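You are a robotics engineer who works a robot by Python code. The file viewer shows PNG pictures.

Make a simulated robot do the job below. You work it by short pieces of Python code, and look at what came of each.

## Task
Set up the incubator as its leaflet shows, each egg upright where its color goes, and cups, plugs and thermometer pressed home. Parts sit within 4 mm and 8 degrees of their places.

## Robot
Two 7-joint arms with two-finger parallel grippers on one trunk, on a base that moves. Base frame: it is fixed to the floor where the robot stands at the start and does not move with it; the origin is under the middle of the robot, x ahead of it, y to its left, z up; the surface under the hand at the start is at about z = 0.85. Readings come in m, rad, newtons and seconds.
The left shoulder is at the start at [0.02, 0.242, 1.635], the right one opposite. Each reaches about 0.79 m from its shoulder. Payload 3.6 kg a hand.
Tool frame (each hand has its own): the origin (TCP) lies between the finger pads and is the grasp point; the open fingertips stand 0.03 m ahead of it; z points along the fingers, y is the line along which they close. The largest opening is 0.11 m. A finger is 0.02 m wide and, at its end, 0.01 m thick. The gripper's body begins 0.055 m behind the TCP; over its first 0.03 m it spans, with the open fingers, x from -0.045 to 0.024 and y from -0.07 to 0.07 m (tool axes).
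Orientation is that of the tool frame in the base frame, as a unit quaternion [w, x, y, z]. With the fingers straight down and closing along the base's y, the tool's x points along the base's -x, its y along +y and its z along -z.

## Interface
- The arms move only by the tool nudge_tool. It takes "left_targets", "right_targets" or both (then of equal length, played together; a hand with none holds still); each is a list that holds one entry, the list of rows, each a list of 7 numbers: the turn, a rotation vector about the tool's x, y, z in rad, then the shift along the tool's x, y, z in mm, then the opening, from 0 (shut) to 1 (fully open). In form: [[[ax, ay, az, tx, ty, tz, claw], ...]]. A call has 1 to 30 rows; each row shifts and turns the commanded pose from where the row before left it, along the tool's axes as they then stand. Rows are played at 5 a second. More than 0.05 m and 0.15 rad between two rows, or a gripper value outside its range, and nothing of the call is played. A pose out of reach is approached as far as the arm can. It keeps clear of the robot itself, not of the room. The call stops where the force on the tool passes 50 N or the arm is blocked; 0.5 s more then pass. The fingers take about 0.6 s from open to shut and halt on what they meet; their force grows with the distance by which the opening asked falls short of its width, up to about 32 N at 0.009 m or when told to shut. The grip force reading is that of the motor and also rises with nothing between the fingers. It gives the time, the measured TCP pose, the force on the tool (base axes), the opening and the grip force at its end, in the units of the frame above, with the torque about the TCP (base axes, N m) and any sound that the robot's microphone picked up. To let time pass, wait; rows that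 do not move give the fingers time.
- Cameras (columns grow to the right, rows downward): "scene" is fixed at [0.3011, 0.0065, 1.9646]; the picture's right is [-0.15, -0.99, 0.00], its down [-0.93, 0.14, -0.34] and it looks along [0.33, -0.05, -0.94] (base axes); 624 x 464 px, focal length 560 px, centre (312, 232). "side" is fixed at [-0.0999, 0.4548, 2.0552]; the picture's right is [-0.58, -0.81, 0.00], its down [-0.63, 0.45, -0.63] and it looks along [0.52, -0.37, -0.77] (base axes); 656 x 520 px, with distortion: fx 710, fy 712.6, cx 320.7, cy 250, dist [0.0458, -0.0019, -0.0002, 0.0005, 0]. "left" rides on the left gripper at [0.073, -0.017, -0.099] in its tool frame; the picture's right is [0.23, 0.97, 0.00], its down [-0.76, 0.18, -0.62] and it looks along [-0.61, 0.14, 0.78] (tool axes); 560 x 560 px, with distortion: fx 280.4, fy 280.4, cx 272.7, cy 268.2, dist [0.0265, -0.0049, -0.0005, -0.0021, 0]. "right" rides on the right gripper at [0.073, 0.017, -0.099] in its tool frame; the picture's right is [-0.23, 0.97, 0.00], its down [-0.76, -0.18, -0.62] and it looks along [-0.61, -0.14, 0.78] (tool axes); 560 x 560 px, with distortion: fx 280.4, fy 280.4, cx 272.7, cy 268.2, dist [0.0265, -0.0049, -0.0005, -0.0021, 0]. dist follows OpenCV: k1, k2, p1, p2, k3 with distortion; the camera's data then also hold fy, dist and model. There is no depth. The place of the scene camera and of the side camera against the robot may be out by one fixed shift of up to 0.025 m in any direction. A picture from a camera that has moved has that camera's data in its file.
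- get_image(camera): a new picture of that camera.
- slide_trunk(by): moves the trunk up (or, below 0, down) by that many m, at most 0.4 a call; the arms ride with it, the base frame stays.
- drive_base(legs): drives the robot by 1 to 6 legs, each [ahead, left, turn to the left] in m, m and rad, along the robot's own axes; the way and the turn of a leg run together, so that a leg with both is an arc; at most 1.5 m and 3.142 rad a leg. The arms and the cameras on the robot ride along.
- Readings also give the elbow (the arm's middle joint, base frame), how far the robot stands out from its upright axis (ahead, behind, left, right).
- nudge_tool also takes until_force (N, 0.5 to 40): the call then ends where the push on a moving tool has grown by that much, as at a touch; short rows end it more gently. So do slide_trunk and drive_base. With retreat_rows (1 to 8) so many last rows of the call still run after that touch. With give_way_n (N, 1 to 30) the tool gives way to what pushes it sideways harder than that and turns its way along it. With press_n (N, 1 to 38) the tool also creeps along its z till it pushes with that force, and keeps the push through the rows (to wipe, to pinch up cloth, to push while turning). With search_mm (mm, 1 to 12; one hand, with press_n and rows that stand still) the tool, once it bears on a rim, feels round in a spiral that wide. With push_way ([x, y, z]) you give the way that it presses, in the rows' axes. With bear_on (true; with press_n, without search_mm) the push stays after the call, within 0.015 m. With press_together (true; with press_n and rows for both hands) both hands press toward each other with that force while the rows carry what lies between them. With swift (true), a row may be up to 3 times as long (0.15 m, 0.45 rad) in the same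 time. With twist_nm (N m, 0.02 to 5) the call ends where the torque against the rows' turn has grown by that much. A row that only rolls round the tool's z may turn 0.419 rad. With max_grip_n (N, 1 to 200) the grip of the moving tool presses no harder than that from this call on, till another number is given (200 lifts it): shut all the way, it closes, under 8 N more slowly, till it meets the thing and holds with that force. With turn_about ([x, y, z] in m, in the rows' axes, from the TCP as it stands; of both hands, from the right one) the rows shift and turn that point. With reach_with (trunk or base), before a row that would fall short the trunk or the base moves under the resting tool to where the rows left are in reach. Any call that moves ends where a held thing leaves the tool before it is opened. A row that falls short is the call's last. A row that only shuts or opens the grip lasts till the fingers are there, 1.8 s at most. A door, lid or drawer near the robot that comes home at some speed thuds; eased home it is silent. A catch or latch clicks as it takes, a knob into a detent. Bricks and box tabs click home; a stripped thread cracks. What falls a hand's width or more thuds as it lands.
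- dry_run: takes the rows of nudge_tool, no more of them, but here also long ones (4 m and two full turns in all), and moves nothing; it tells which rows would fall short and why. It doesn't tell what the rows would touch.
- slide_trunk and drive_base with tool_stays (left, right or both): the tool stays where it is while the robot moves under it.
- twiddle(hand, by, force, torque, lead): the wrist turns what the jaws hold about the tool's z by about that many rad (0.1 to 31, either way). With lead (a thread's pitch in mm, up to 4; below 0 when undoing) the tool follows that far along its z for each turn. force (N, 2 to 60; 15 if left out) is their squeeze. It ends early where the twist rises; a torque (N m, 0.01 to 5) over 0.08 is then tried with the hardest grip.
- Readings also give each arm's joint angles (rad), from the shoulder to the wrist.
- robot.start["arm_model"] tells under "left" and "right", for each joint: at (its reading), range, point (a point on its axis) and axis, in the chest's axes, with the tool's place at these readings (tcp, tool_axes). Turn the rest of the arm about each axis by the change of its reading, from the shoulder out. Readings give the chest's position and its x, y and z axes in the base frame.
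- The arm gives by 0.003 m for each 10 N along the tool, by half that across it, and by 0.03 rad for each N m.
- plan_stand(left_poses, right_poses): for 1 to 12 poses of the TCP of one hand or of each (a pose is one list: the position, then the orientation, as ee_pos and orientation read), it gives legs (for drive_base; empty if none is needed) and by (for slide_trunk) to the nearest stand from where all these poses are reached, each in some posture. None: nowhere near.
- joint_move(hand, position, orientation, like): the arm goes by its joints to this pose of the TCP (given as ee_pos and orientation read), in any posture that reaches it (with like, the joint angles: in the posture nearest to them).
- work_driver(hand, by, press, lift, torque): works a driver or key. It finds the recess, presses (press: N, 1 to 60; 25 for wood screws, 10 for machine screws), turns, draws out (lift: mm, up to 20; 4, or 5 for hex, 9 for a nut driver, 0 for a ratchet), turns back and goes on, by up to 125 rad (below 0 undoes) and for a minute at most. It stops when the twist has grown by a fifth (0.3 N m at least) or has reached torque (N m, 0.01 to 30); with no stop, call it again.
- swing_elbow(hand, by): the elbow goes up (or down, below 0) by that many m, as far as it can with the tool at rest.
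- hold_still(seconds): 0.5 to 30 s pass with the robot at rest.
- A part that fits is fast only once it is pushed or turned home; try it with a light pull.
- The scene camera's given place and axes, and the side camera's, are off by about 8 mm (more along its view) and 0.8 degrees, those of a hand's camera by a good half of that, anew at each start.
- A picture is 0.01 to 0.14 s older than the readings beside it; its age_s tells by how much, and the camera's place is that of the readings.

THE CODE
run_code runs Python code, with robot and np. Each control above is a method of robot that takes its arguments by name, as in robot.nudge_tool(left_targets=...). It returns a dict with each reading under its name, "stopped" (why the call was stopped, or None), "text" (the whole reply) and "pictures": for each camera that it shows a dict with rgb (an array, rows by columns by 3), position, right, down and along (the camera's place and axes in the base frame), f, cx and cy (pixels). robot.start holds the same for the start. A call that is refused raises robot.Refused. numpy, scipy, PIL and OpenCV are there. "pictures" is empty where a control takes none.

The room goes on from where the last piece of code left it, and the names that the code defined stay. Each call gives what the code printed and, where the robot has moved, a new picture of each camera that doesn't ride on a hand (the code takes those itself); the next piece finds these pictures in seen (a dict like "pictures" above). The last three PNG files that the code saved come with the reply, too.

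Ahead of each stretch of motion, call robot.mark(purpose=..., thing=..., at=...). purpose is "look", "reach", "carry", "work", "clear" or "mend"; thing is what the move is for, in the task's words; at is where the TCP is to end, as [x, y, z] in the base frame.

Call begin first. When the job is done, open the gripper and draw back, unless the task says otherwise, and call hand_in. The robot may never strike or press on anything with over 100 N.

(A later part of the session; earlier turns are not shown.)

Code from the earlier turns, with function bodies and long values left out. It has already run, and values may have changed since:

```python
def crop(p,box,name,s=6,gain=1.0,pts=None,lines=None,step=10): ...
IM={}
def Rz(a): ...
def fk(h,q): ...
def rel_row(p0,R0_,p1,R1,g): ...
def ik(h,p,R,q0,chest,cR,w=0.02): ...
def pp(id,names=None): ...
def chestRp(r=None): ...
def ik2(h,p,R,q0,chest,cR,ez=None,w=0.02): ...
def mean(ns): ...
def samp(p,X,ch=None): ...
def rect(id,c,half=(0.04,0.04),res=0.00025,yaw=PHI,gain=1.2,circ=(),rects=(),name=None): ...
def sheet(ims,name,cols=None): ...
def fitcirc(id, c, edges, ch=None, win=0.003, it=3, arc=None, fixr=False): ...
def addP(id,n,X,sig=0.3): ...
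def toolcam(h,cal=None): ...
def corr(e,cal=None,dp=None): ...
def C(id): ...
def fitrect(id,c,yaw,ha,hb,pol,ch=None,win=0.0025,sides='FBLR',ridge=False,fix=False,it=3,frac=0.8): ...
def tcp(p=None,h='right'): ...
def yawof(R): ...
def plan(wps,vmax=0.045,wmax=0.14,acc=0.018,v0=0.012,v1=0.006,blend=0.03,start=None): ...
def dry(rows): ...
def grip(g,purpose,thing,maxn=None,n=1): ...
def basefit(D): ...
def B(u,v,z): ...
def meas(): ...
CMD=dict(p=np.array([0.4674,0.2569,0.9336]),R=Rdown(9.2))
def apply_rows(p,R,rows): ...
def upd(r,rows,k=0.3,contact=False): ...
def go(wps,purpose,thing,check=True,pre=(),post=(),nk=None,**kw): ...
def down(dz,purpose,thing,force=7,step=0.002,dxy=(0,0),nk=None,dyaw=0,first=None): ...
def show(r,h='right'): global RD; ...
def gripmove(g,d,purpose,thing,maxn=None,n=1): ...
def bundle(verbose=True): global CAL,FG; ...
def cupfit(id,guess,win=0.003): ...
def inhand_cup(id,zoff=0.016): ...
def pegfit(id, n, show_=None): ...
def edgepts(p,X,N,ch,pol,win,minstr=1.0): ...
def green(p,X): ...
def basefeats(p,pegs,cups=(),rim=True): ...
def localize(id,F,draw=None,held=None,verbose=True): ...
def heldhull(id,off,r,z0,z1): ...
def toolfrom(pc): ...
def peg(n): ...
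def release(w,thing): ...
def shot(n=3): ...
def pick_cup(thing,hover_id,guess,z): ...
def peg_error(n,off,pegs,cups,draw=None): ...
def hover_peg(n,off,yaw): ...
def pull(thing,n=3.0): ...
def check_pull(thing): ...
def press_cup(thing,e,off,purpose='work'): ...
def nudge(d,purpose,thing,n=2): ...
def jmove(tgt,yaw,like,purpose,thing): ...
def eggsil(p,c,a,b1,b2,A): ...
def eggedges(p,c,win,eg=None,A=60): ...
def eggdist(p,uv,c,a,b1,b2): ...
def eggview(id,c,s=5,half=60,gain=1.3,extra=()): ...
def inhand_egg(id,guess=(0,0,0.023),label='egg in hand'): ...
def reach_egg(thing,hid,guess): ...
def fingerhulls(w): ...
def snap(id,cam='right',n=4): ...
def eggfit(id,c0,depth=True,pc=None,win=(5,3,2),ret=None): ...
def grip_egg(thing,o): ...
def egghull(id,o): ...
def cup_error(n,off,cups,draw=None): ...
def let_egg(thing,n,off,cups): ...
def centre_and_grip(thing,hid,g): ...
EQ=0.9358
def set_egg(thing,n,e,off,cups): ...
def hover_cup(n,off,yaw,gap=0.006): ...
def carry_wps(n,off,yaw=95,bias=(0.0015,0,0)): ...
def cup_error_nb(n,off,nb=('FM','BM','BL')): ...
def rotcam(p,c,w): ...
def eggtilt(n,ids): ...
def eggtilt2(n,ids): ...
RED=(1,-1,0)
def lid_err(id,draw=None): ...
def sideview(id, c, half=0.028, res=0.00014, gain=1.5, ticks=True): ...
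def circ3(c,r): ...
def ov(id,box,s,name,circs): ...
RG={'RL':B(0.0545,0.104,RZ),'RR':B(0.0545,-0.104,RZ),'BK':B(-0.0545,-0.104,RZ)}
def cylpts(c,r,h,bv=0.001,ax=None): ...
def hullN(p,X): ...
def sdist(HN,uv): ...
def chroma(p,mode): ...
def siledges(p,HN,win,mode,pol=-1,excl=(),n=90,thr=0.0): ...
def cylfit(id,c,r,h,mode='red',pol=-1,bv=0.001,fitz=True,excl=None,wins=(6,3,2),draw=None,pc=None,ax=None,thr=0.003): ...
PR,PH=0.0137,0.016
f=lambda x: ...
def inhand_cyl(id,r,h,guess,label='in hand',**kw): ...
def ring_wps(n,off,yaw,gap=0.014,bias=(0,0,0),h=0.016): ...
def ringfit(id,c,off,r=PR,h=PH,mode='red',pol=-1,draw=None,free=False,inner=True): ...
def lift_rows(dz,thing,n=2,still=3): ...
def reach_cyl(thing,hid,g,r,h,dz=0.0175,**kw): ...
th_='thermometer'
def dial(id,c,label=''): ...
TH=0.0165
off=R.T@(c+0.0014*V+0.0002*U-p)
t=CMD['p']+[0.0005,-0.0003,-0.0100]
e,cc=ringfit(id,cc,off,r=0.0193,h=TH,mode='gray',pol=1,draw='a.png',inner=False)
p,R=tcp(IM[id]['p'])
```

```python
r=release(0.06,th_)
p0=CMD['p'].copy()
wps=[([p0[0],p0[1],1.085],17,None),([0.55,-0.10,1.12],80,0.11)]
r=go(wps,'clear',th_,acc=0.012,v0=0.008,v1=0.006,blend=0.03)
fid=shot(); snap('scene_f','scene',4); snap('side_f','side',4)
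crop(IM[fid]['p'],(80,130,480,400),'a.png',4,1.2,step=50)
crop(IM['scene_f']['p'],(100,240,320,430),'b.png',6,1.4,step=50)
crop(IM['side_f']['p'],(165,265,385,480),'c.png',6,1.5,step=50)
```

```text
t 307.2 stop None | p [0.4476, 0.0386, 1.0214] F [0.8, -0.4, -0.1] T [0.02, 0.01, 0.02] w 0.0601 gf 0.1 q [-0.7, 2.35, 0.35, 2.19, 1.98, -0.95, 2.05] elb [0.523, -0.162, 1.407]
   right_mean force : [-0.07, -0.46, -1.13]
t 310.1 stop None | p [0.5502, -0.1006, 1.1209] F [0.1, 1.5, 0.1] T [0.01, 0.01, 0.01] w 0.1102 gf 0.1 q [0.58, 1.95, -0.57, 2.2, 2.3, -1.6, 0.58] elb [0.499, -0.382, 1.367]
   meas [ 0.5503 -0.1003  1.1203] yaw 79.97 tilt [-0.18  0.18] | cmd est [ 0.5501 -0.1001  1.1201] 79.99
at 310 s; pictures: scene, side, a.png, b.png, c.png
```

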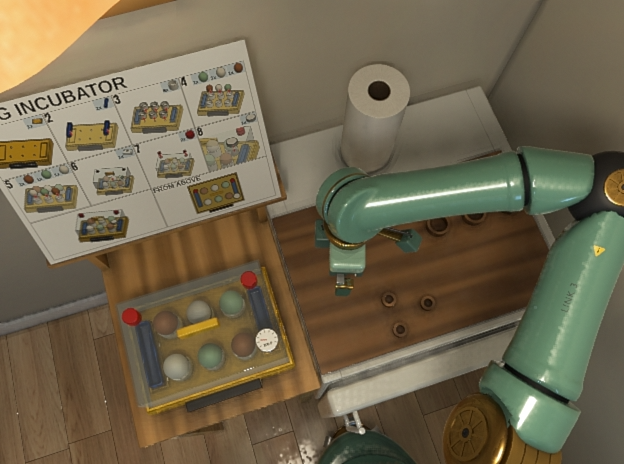

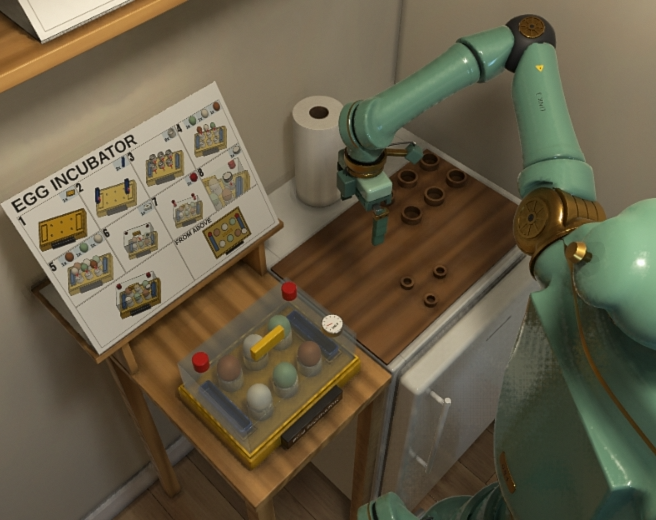

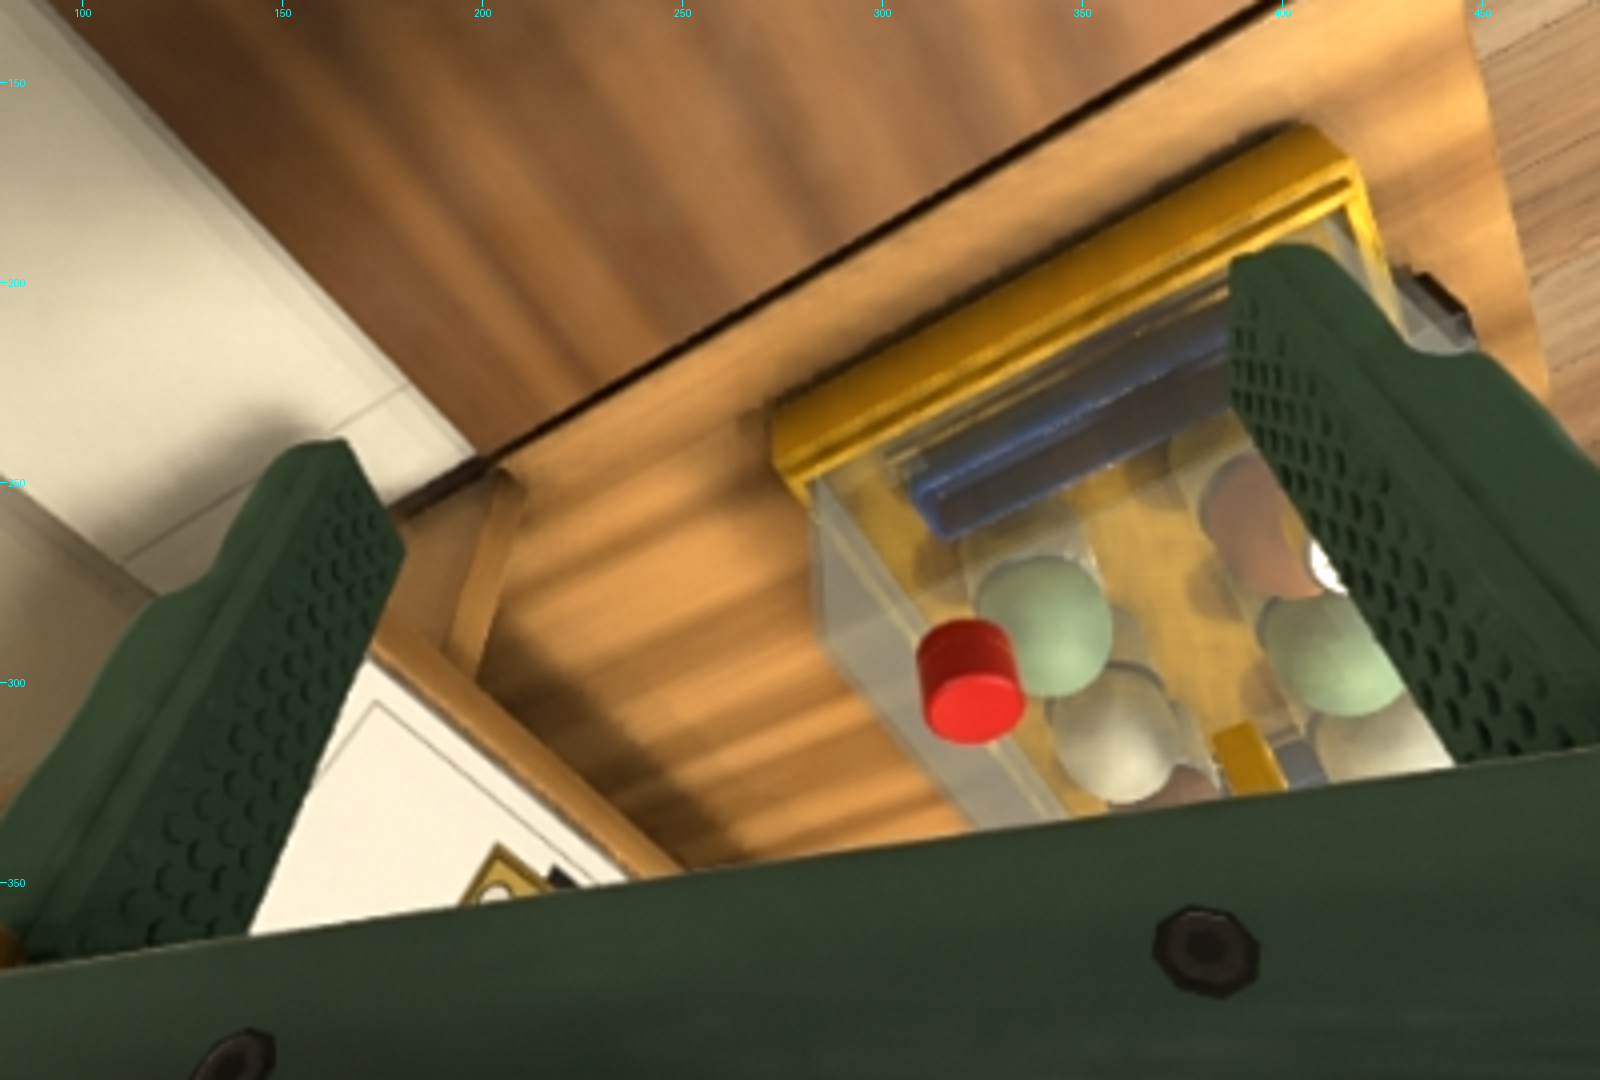

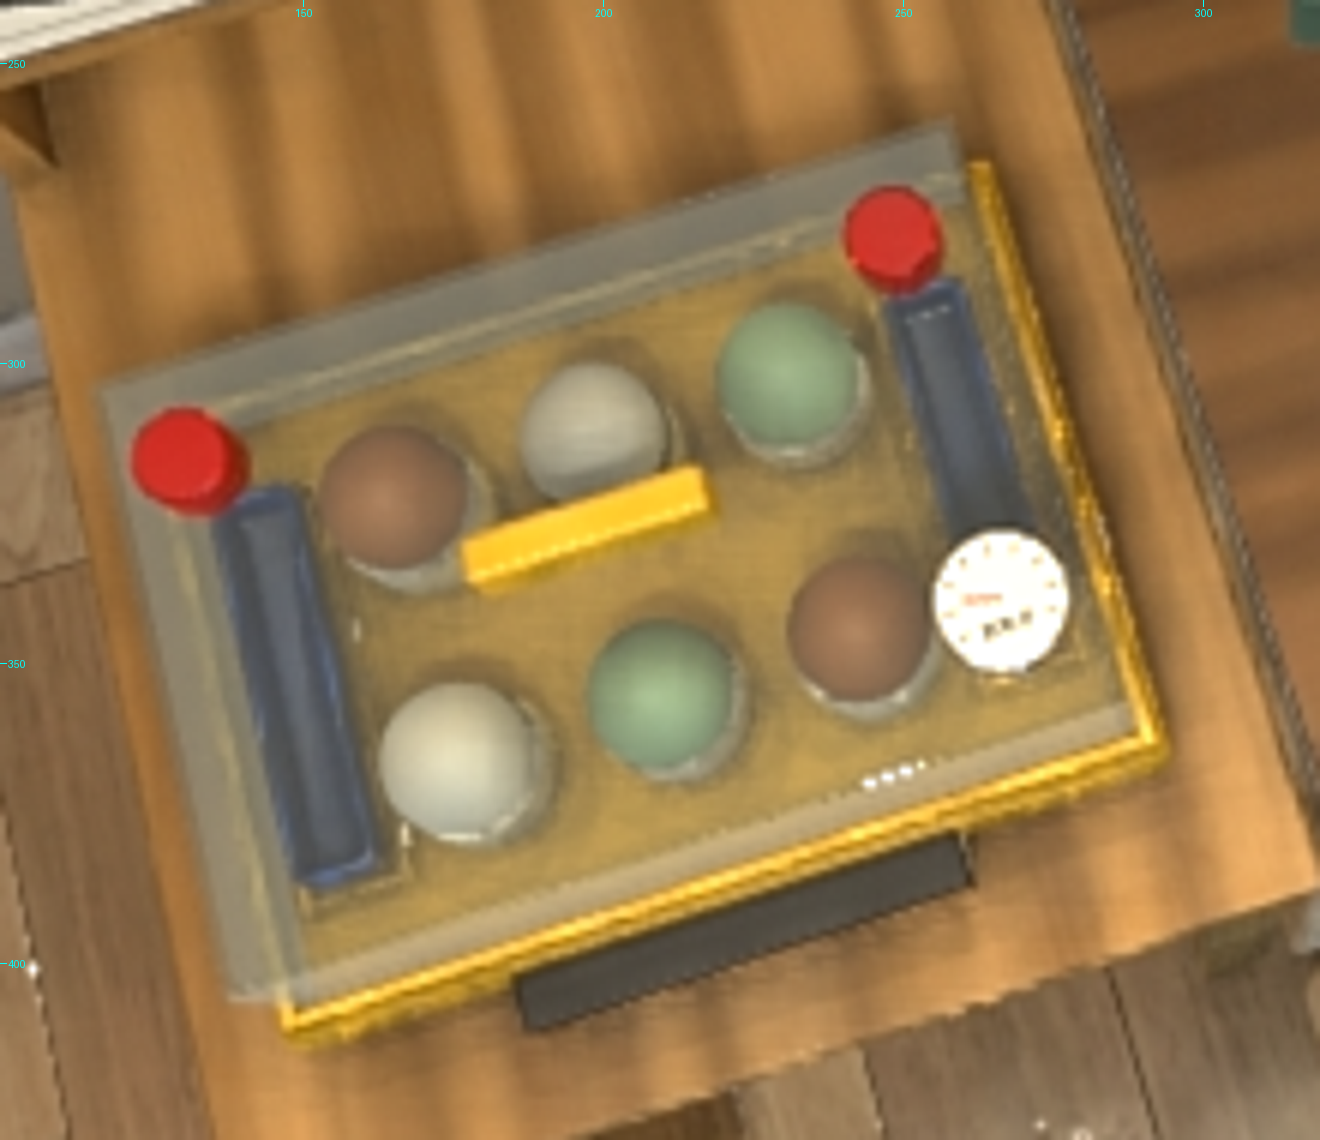

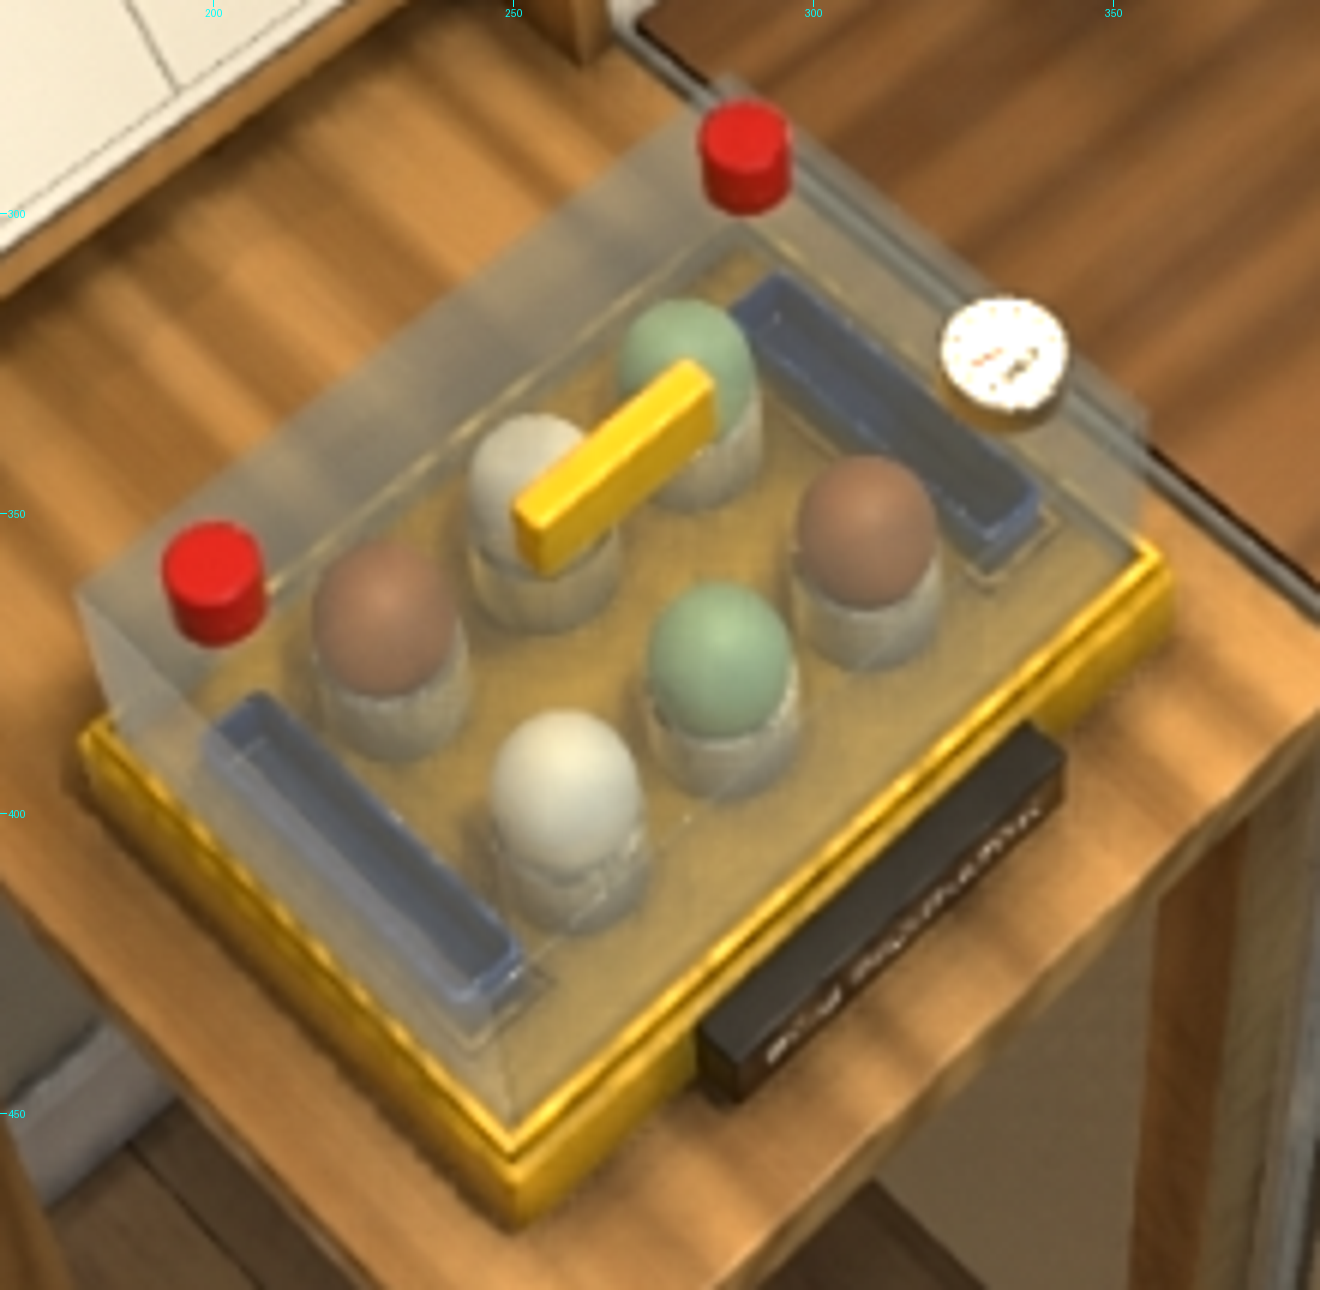

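```python
lid=lambda z:np.array([B(u,v,z) for u,v in ((0.0895,0.129),(0.0895,-0.129),(-0.0895,-0.129),(-0.0895,0.129),(0.0895,0.129))])
cs=[(lid(0.9795),(0,255,255))]+[(circ3(np.r_[RG[k][:2],1.003],r_),(0,255,0)) for k,r_ in (('RL',0.014),('RR',0.014),('BK',0.02))]+[(circ3(np.r_[peg(n)[:2],EQ],0.0217),(255,0,255)) for n in ('BL','BM','BR','FL','FM','FR')]
ov('scene_f',(100,240,320,430),6,'a.png',cs); ov('side_f',(165,265,385,480),6,'b.png',cs)
for k,r_,chn in (('RL',0.0137,RED),('RR',0.0137,RED),('BK',0.018,None)):
    print(k,[((fitcirc(i,np.r_[RG[k][:2],1.003],[(r_,-1)],ch=chn,fixr=True)[0][:2]-RG[k][:2])*1000).round(1).tolist() for i in ('scene_f','side_f')])
c,e_,m,uv=cylfit(fid,np.r_[RG['RR'][:2],1.003],PR,0.023,fitz=False,excl=[]); print('RR by hand cam',((c-RG['RR'])[:2]*1000).round(1),e_,m)
```

```text
RL [[-0.1, -1.6], [0.2, -1.3]]
RR [[0.5, -1.1], [1.3, -0.8]]
BK [[0.4, -1.3], [0.4, -1.5]]
RR by hand cam [ 2.1 -1. ] 0.19 87
at 310 s; pictures: a.png, b.png
```

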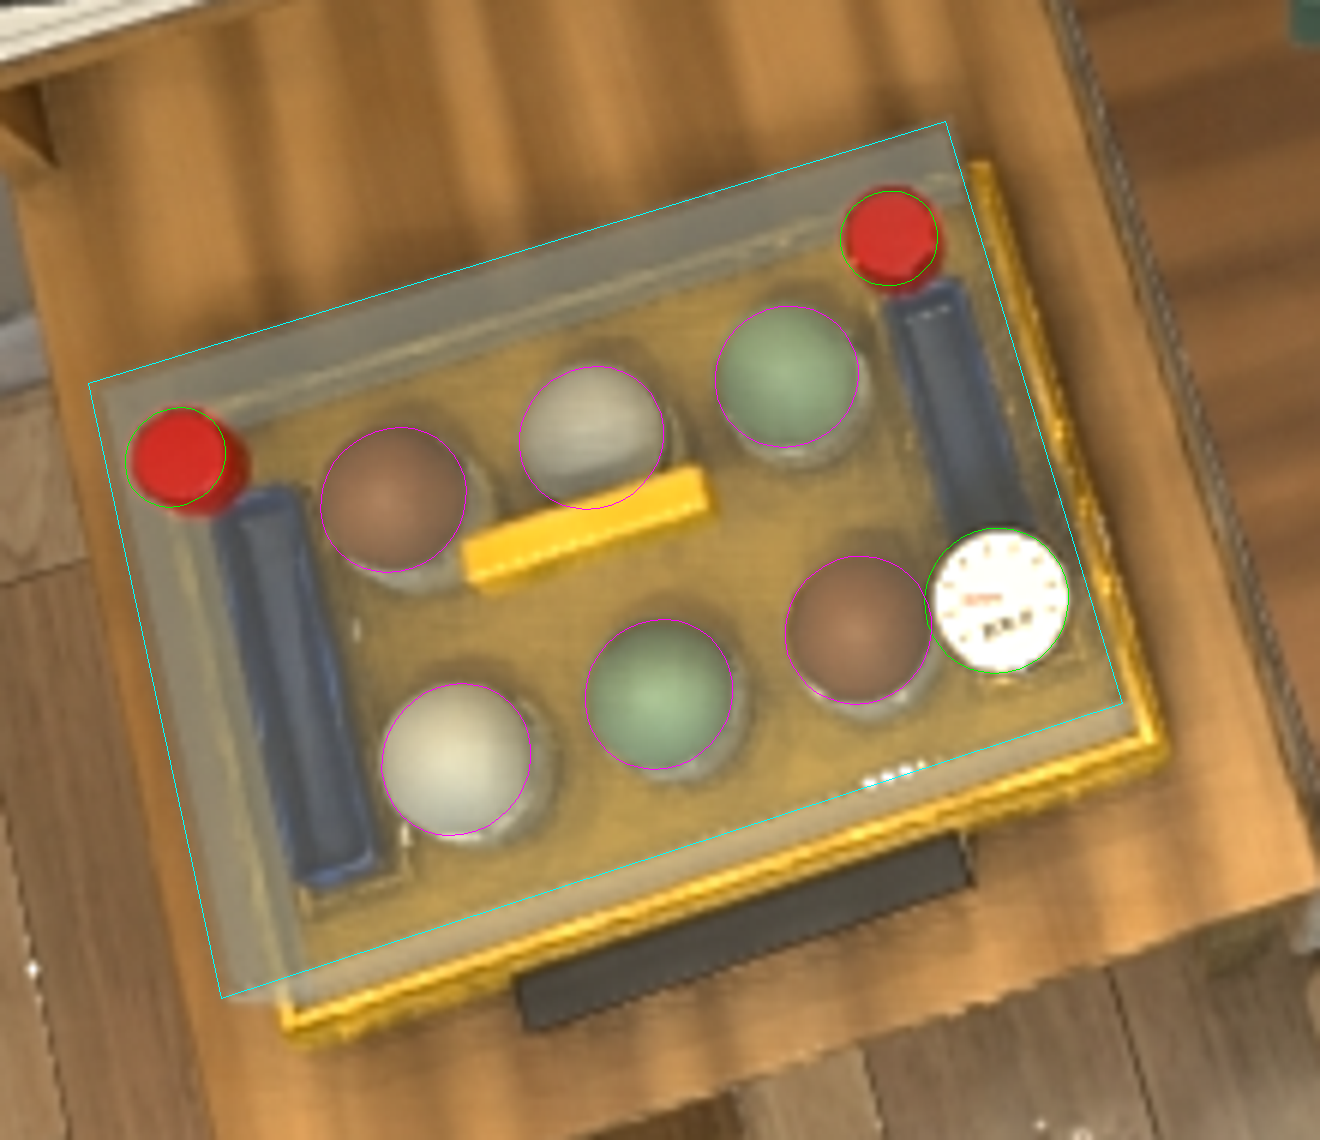

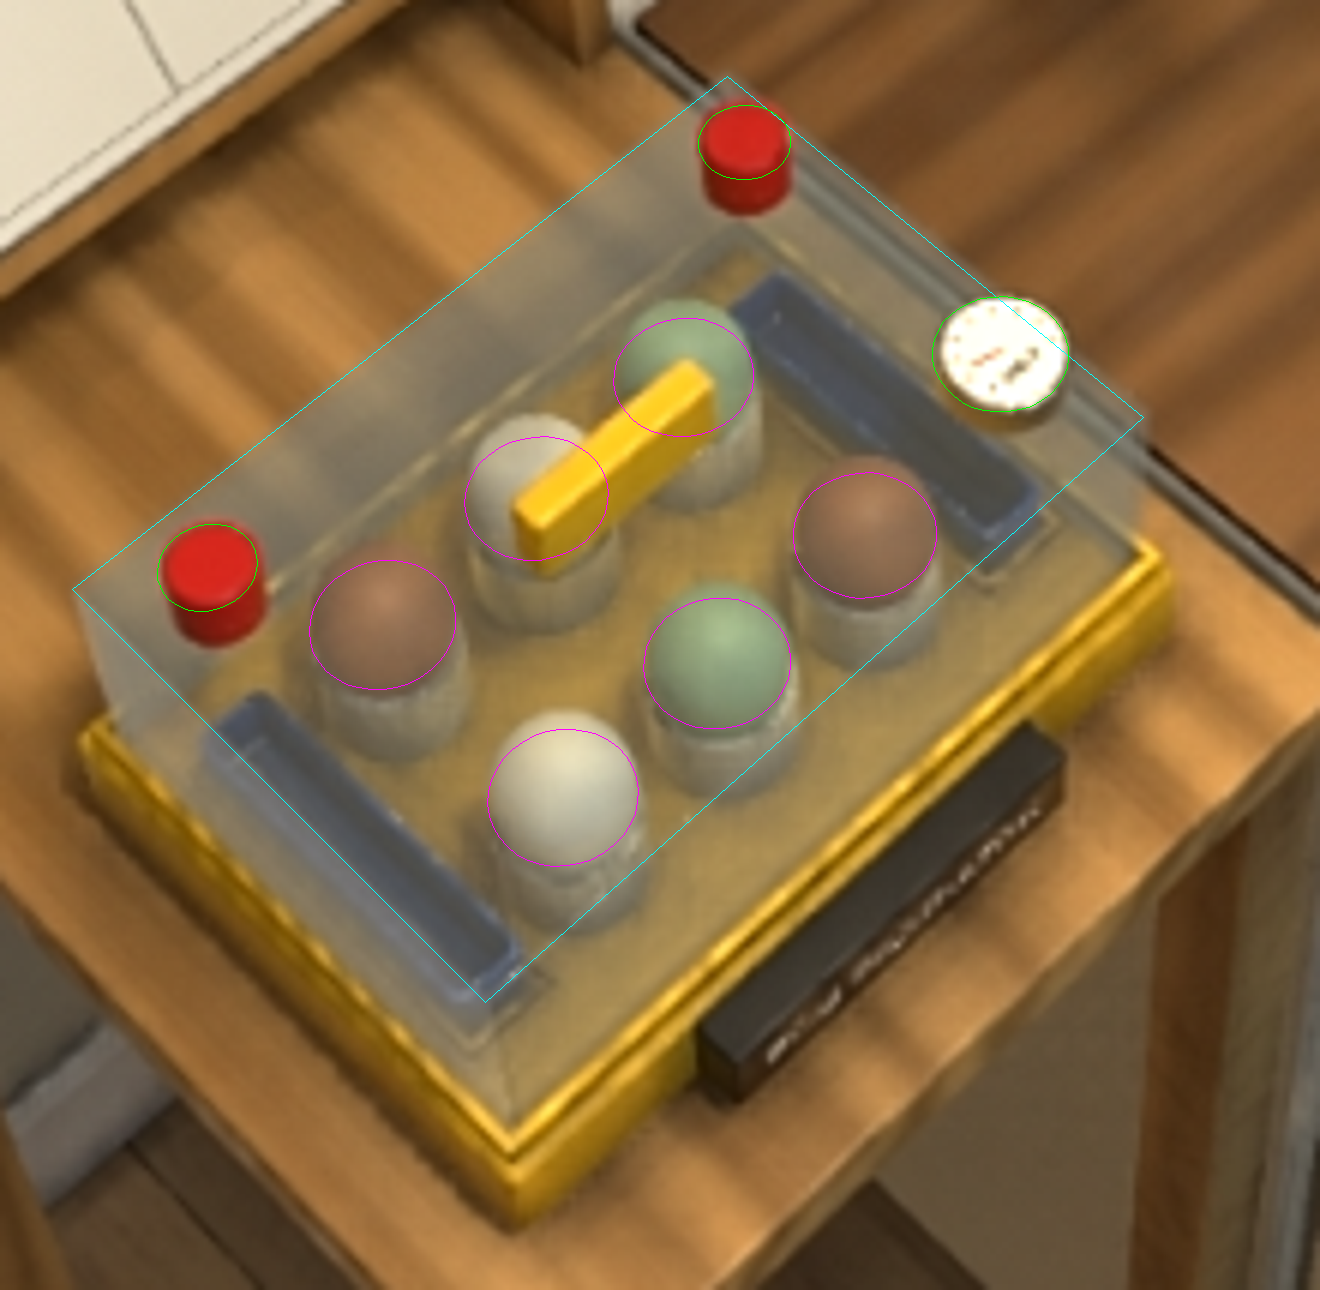

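Request:
hand_in()

```text
Handed in.
```

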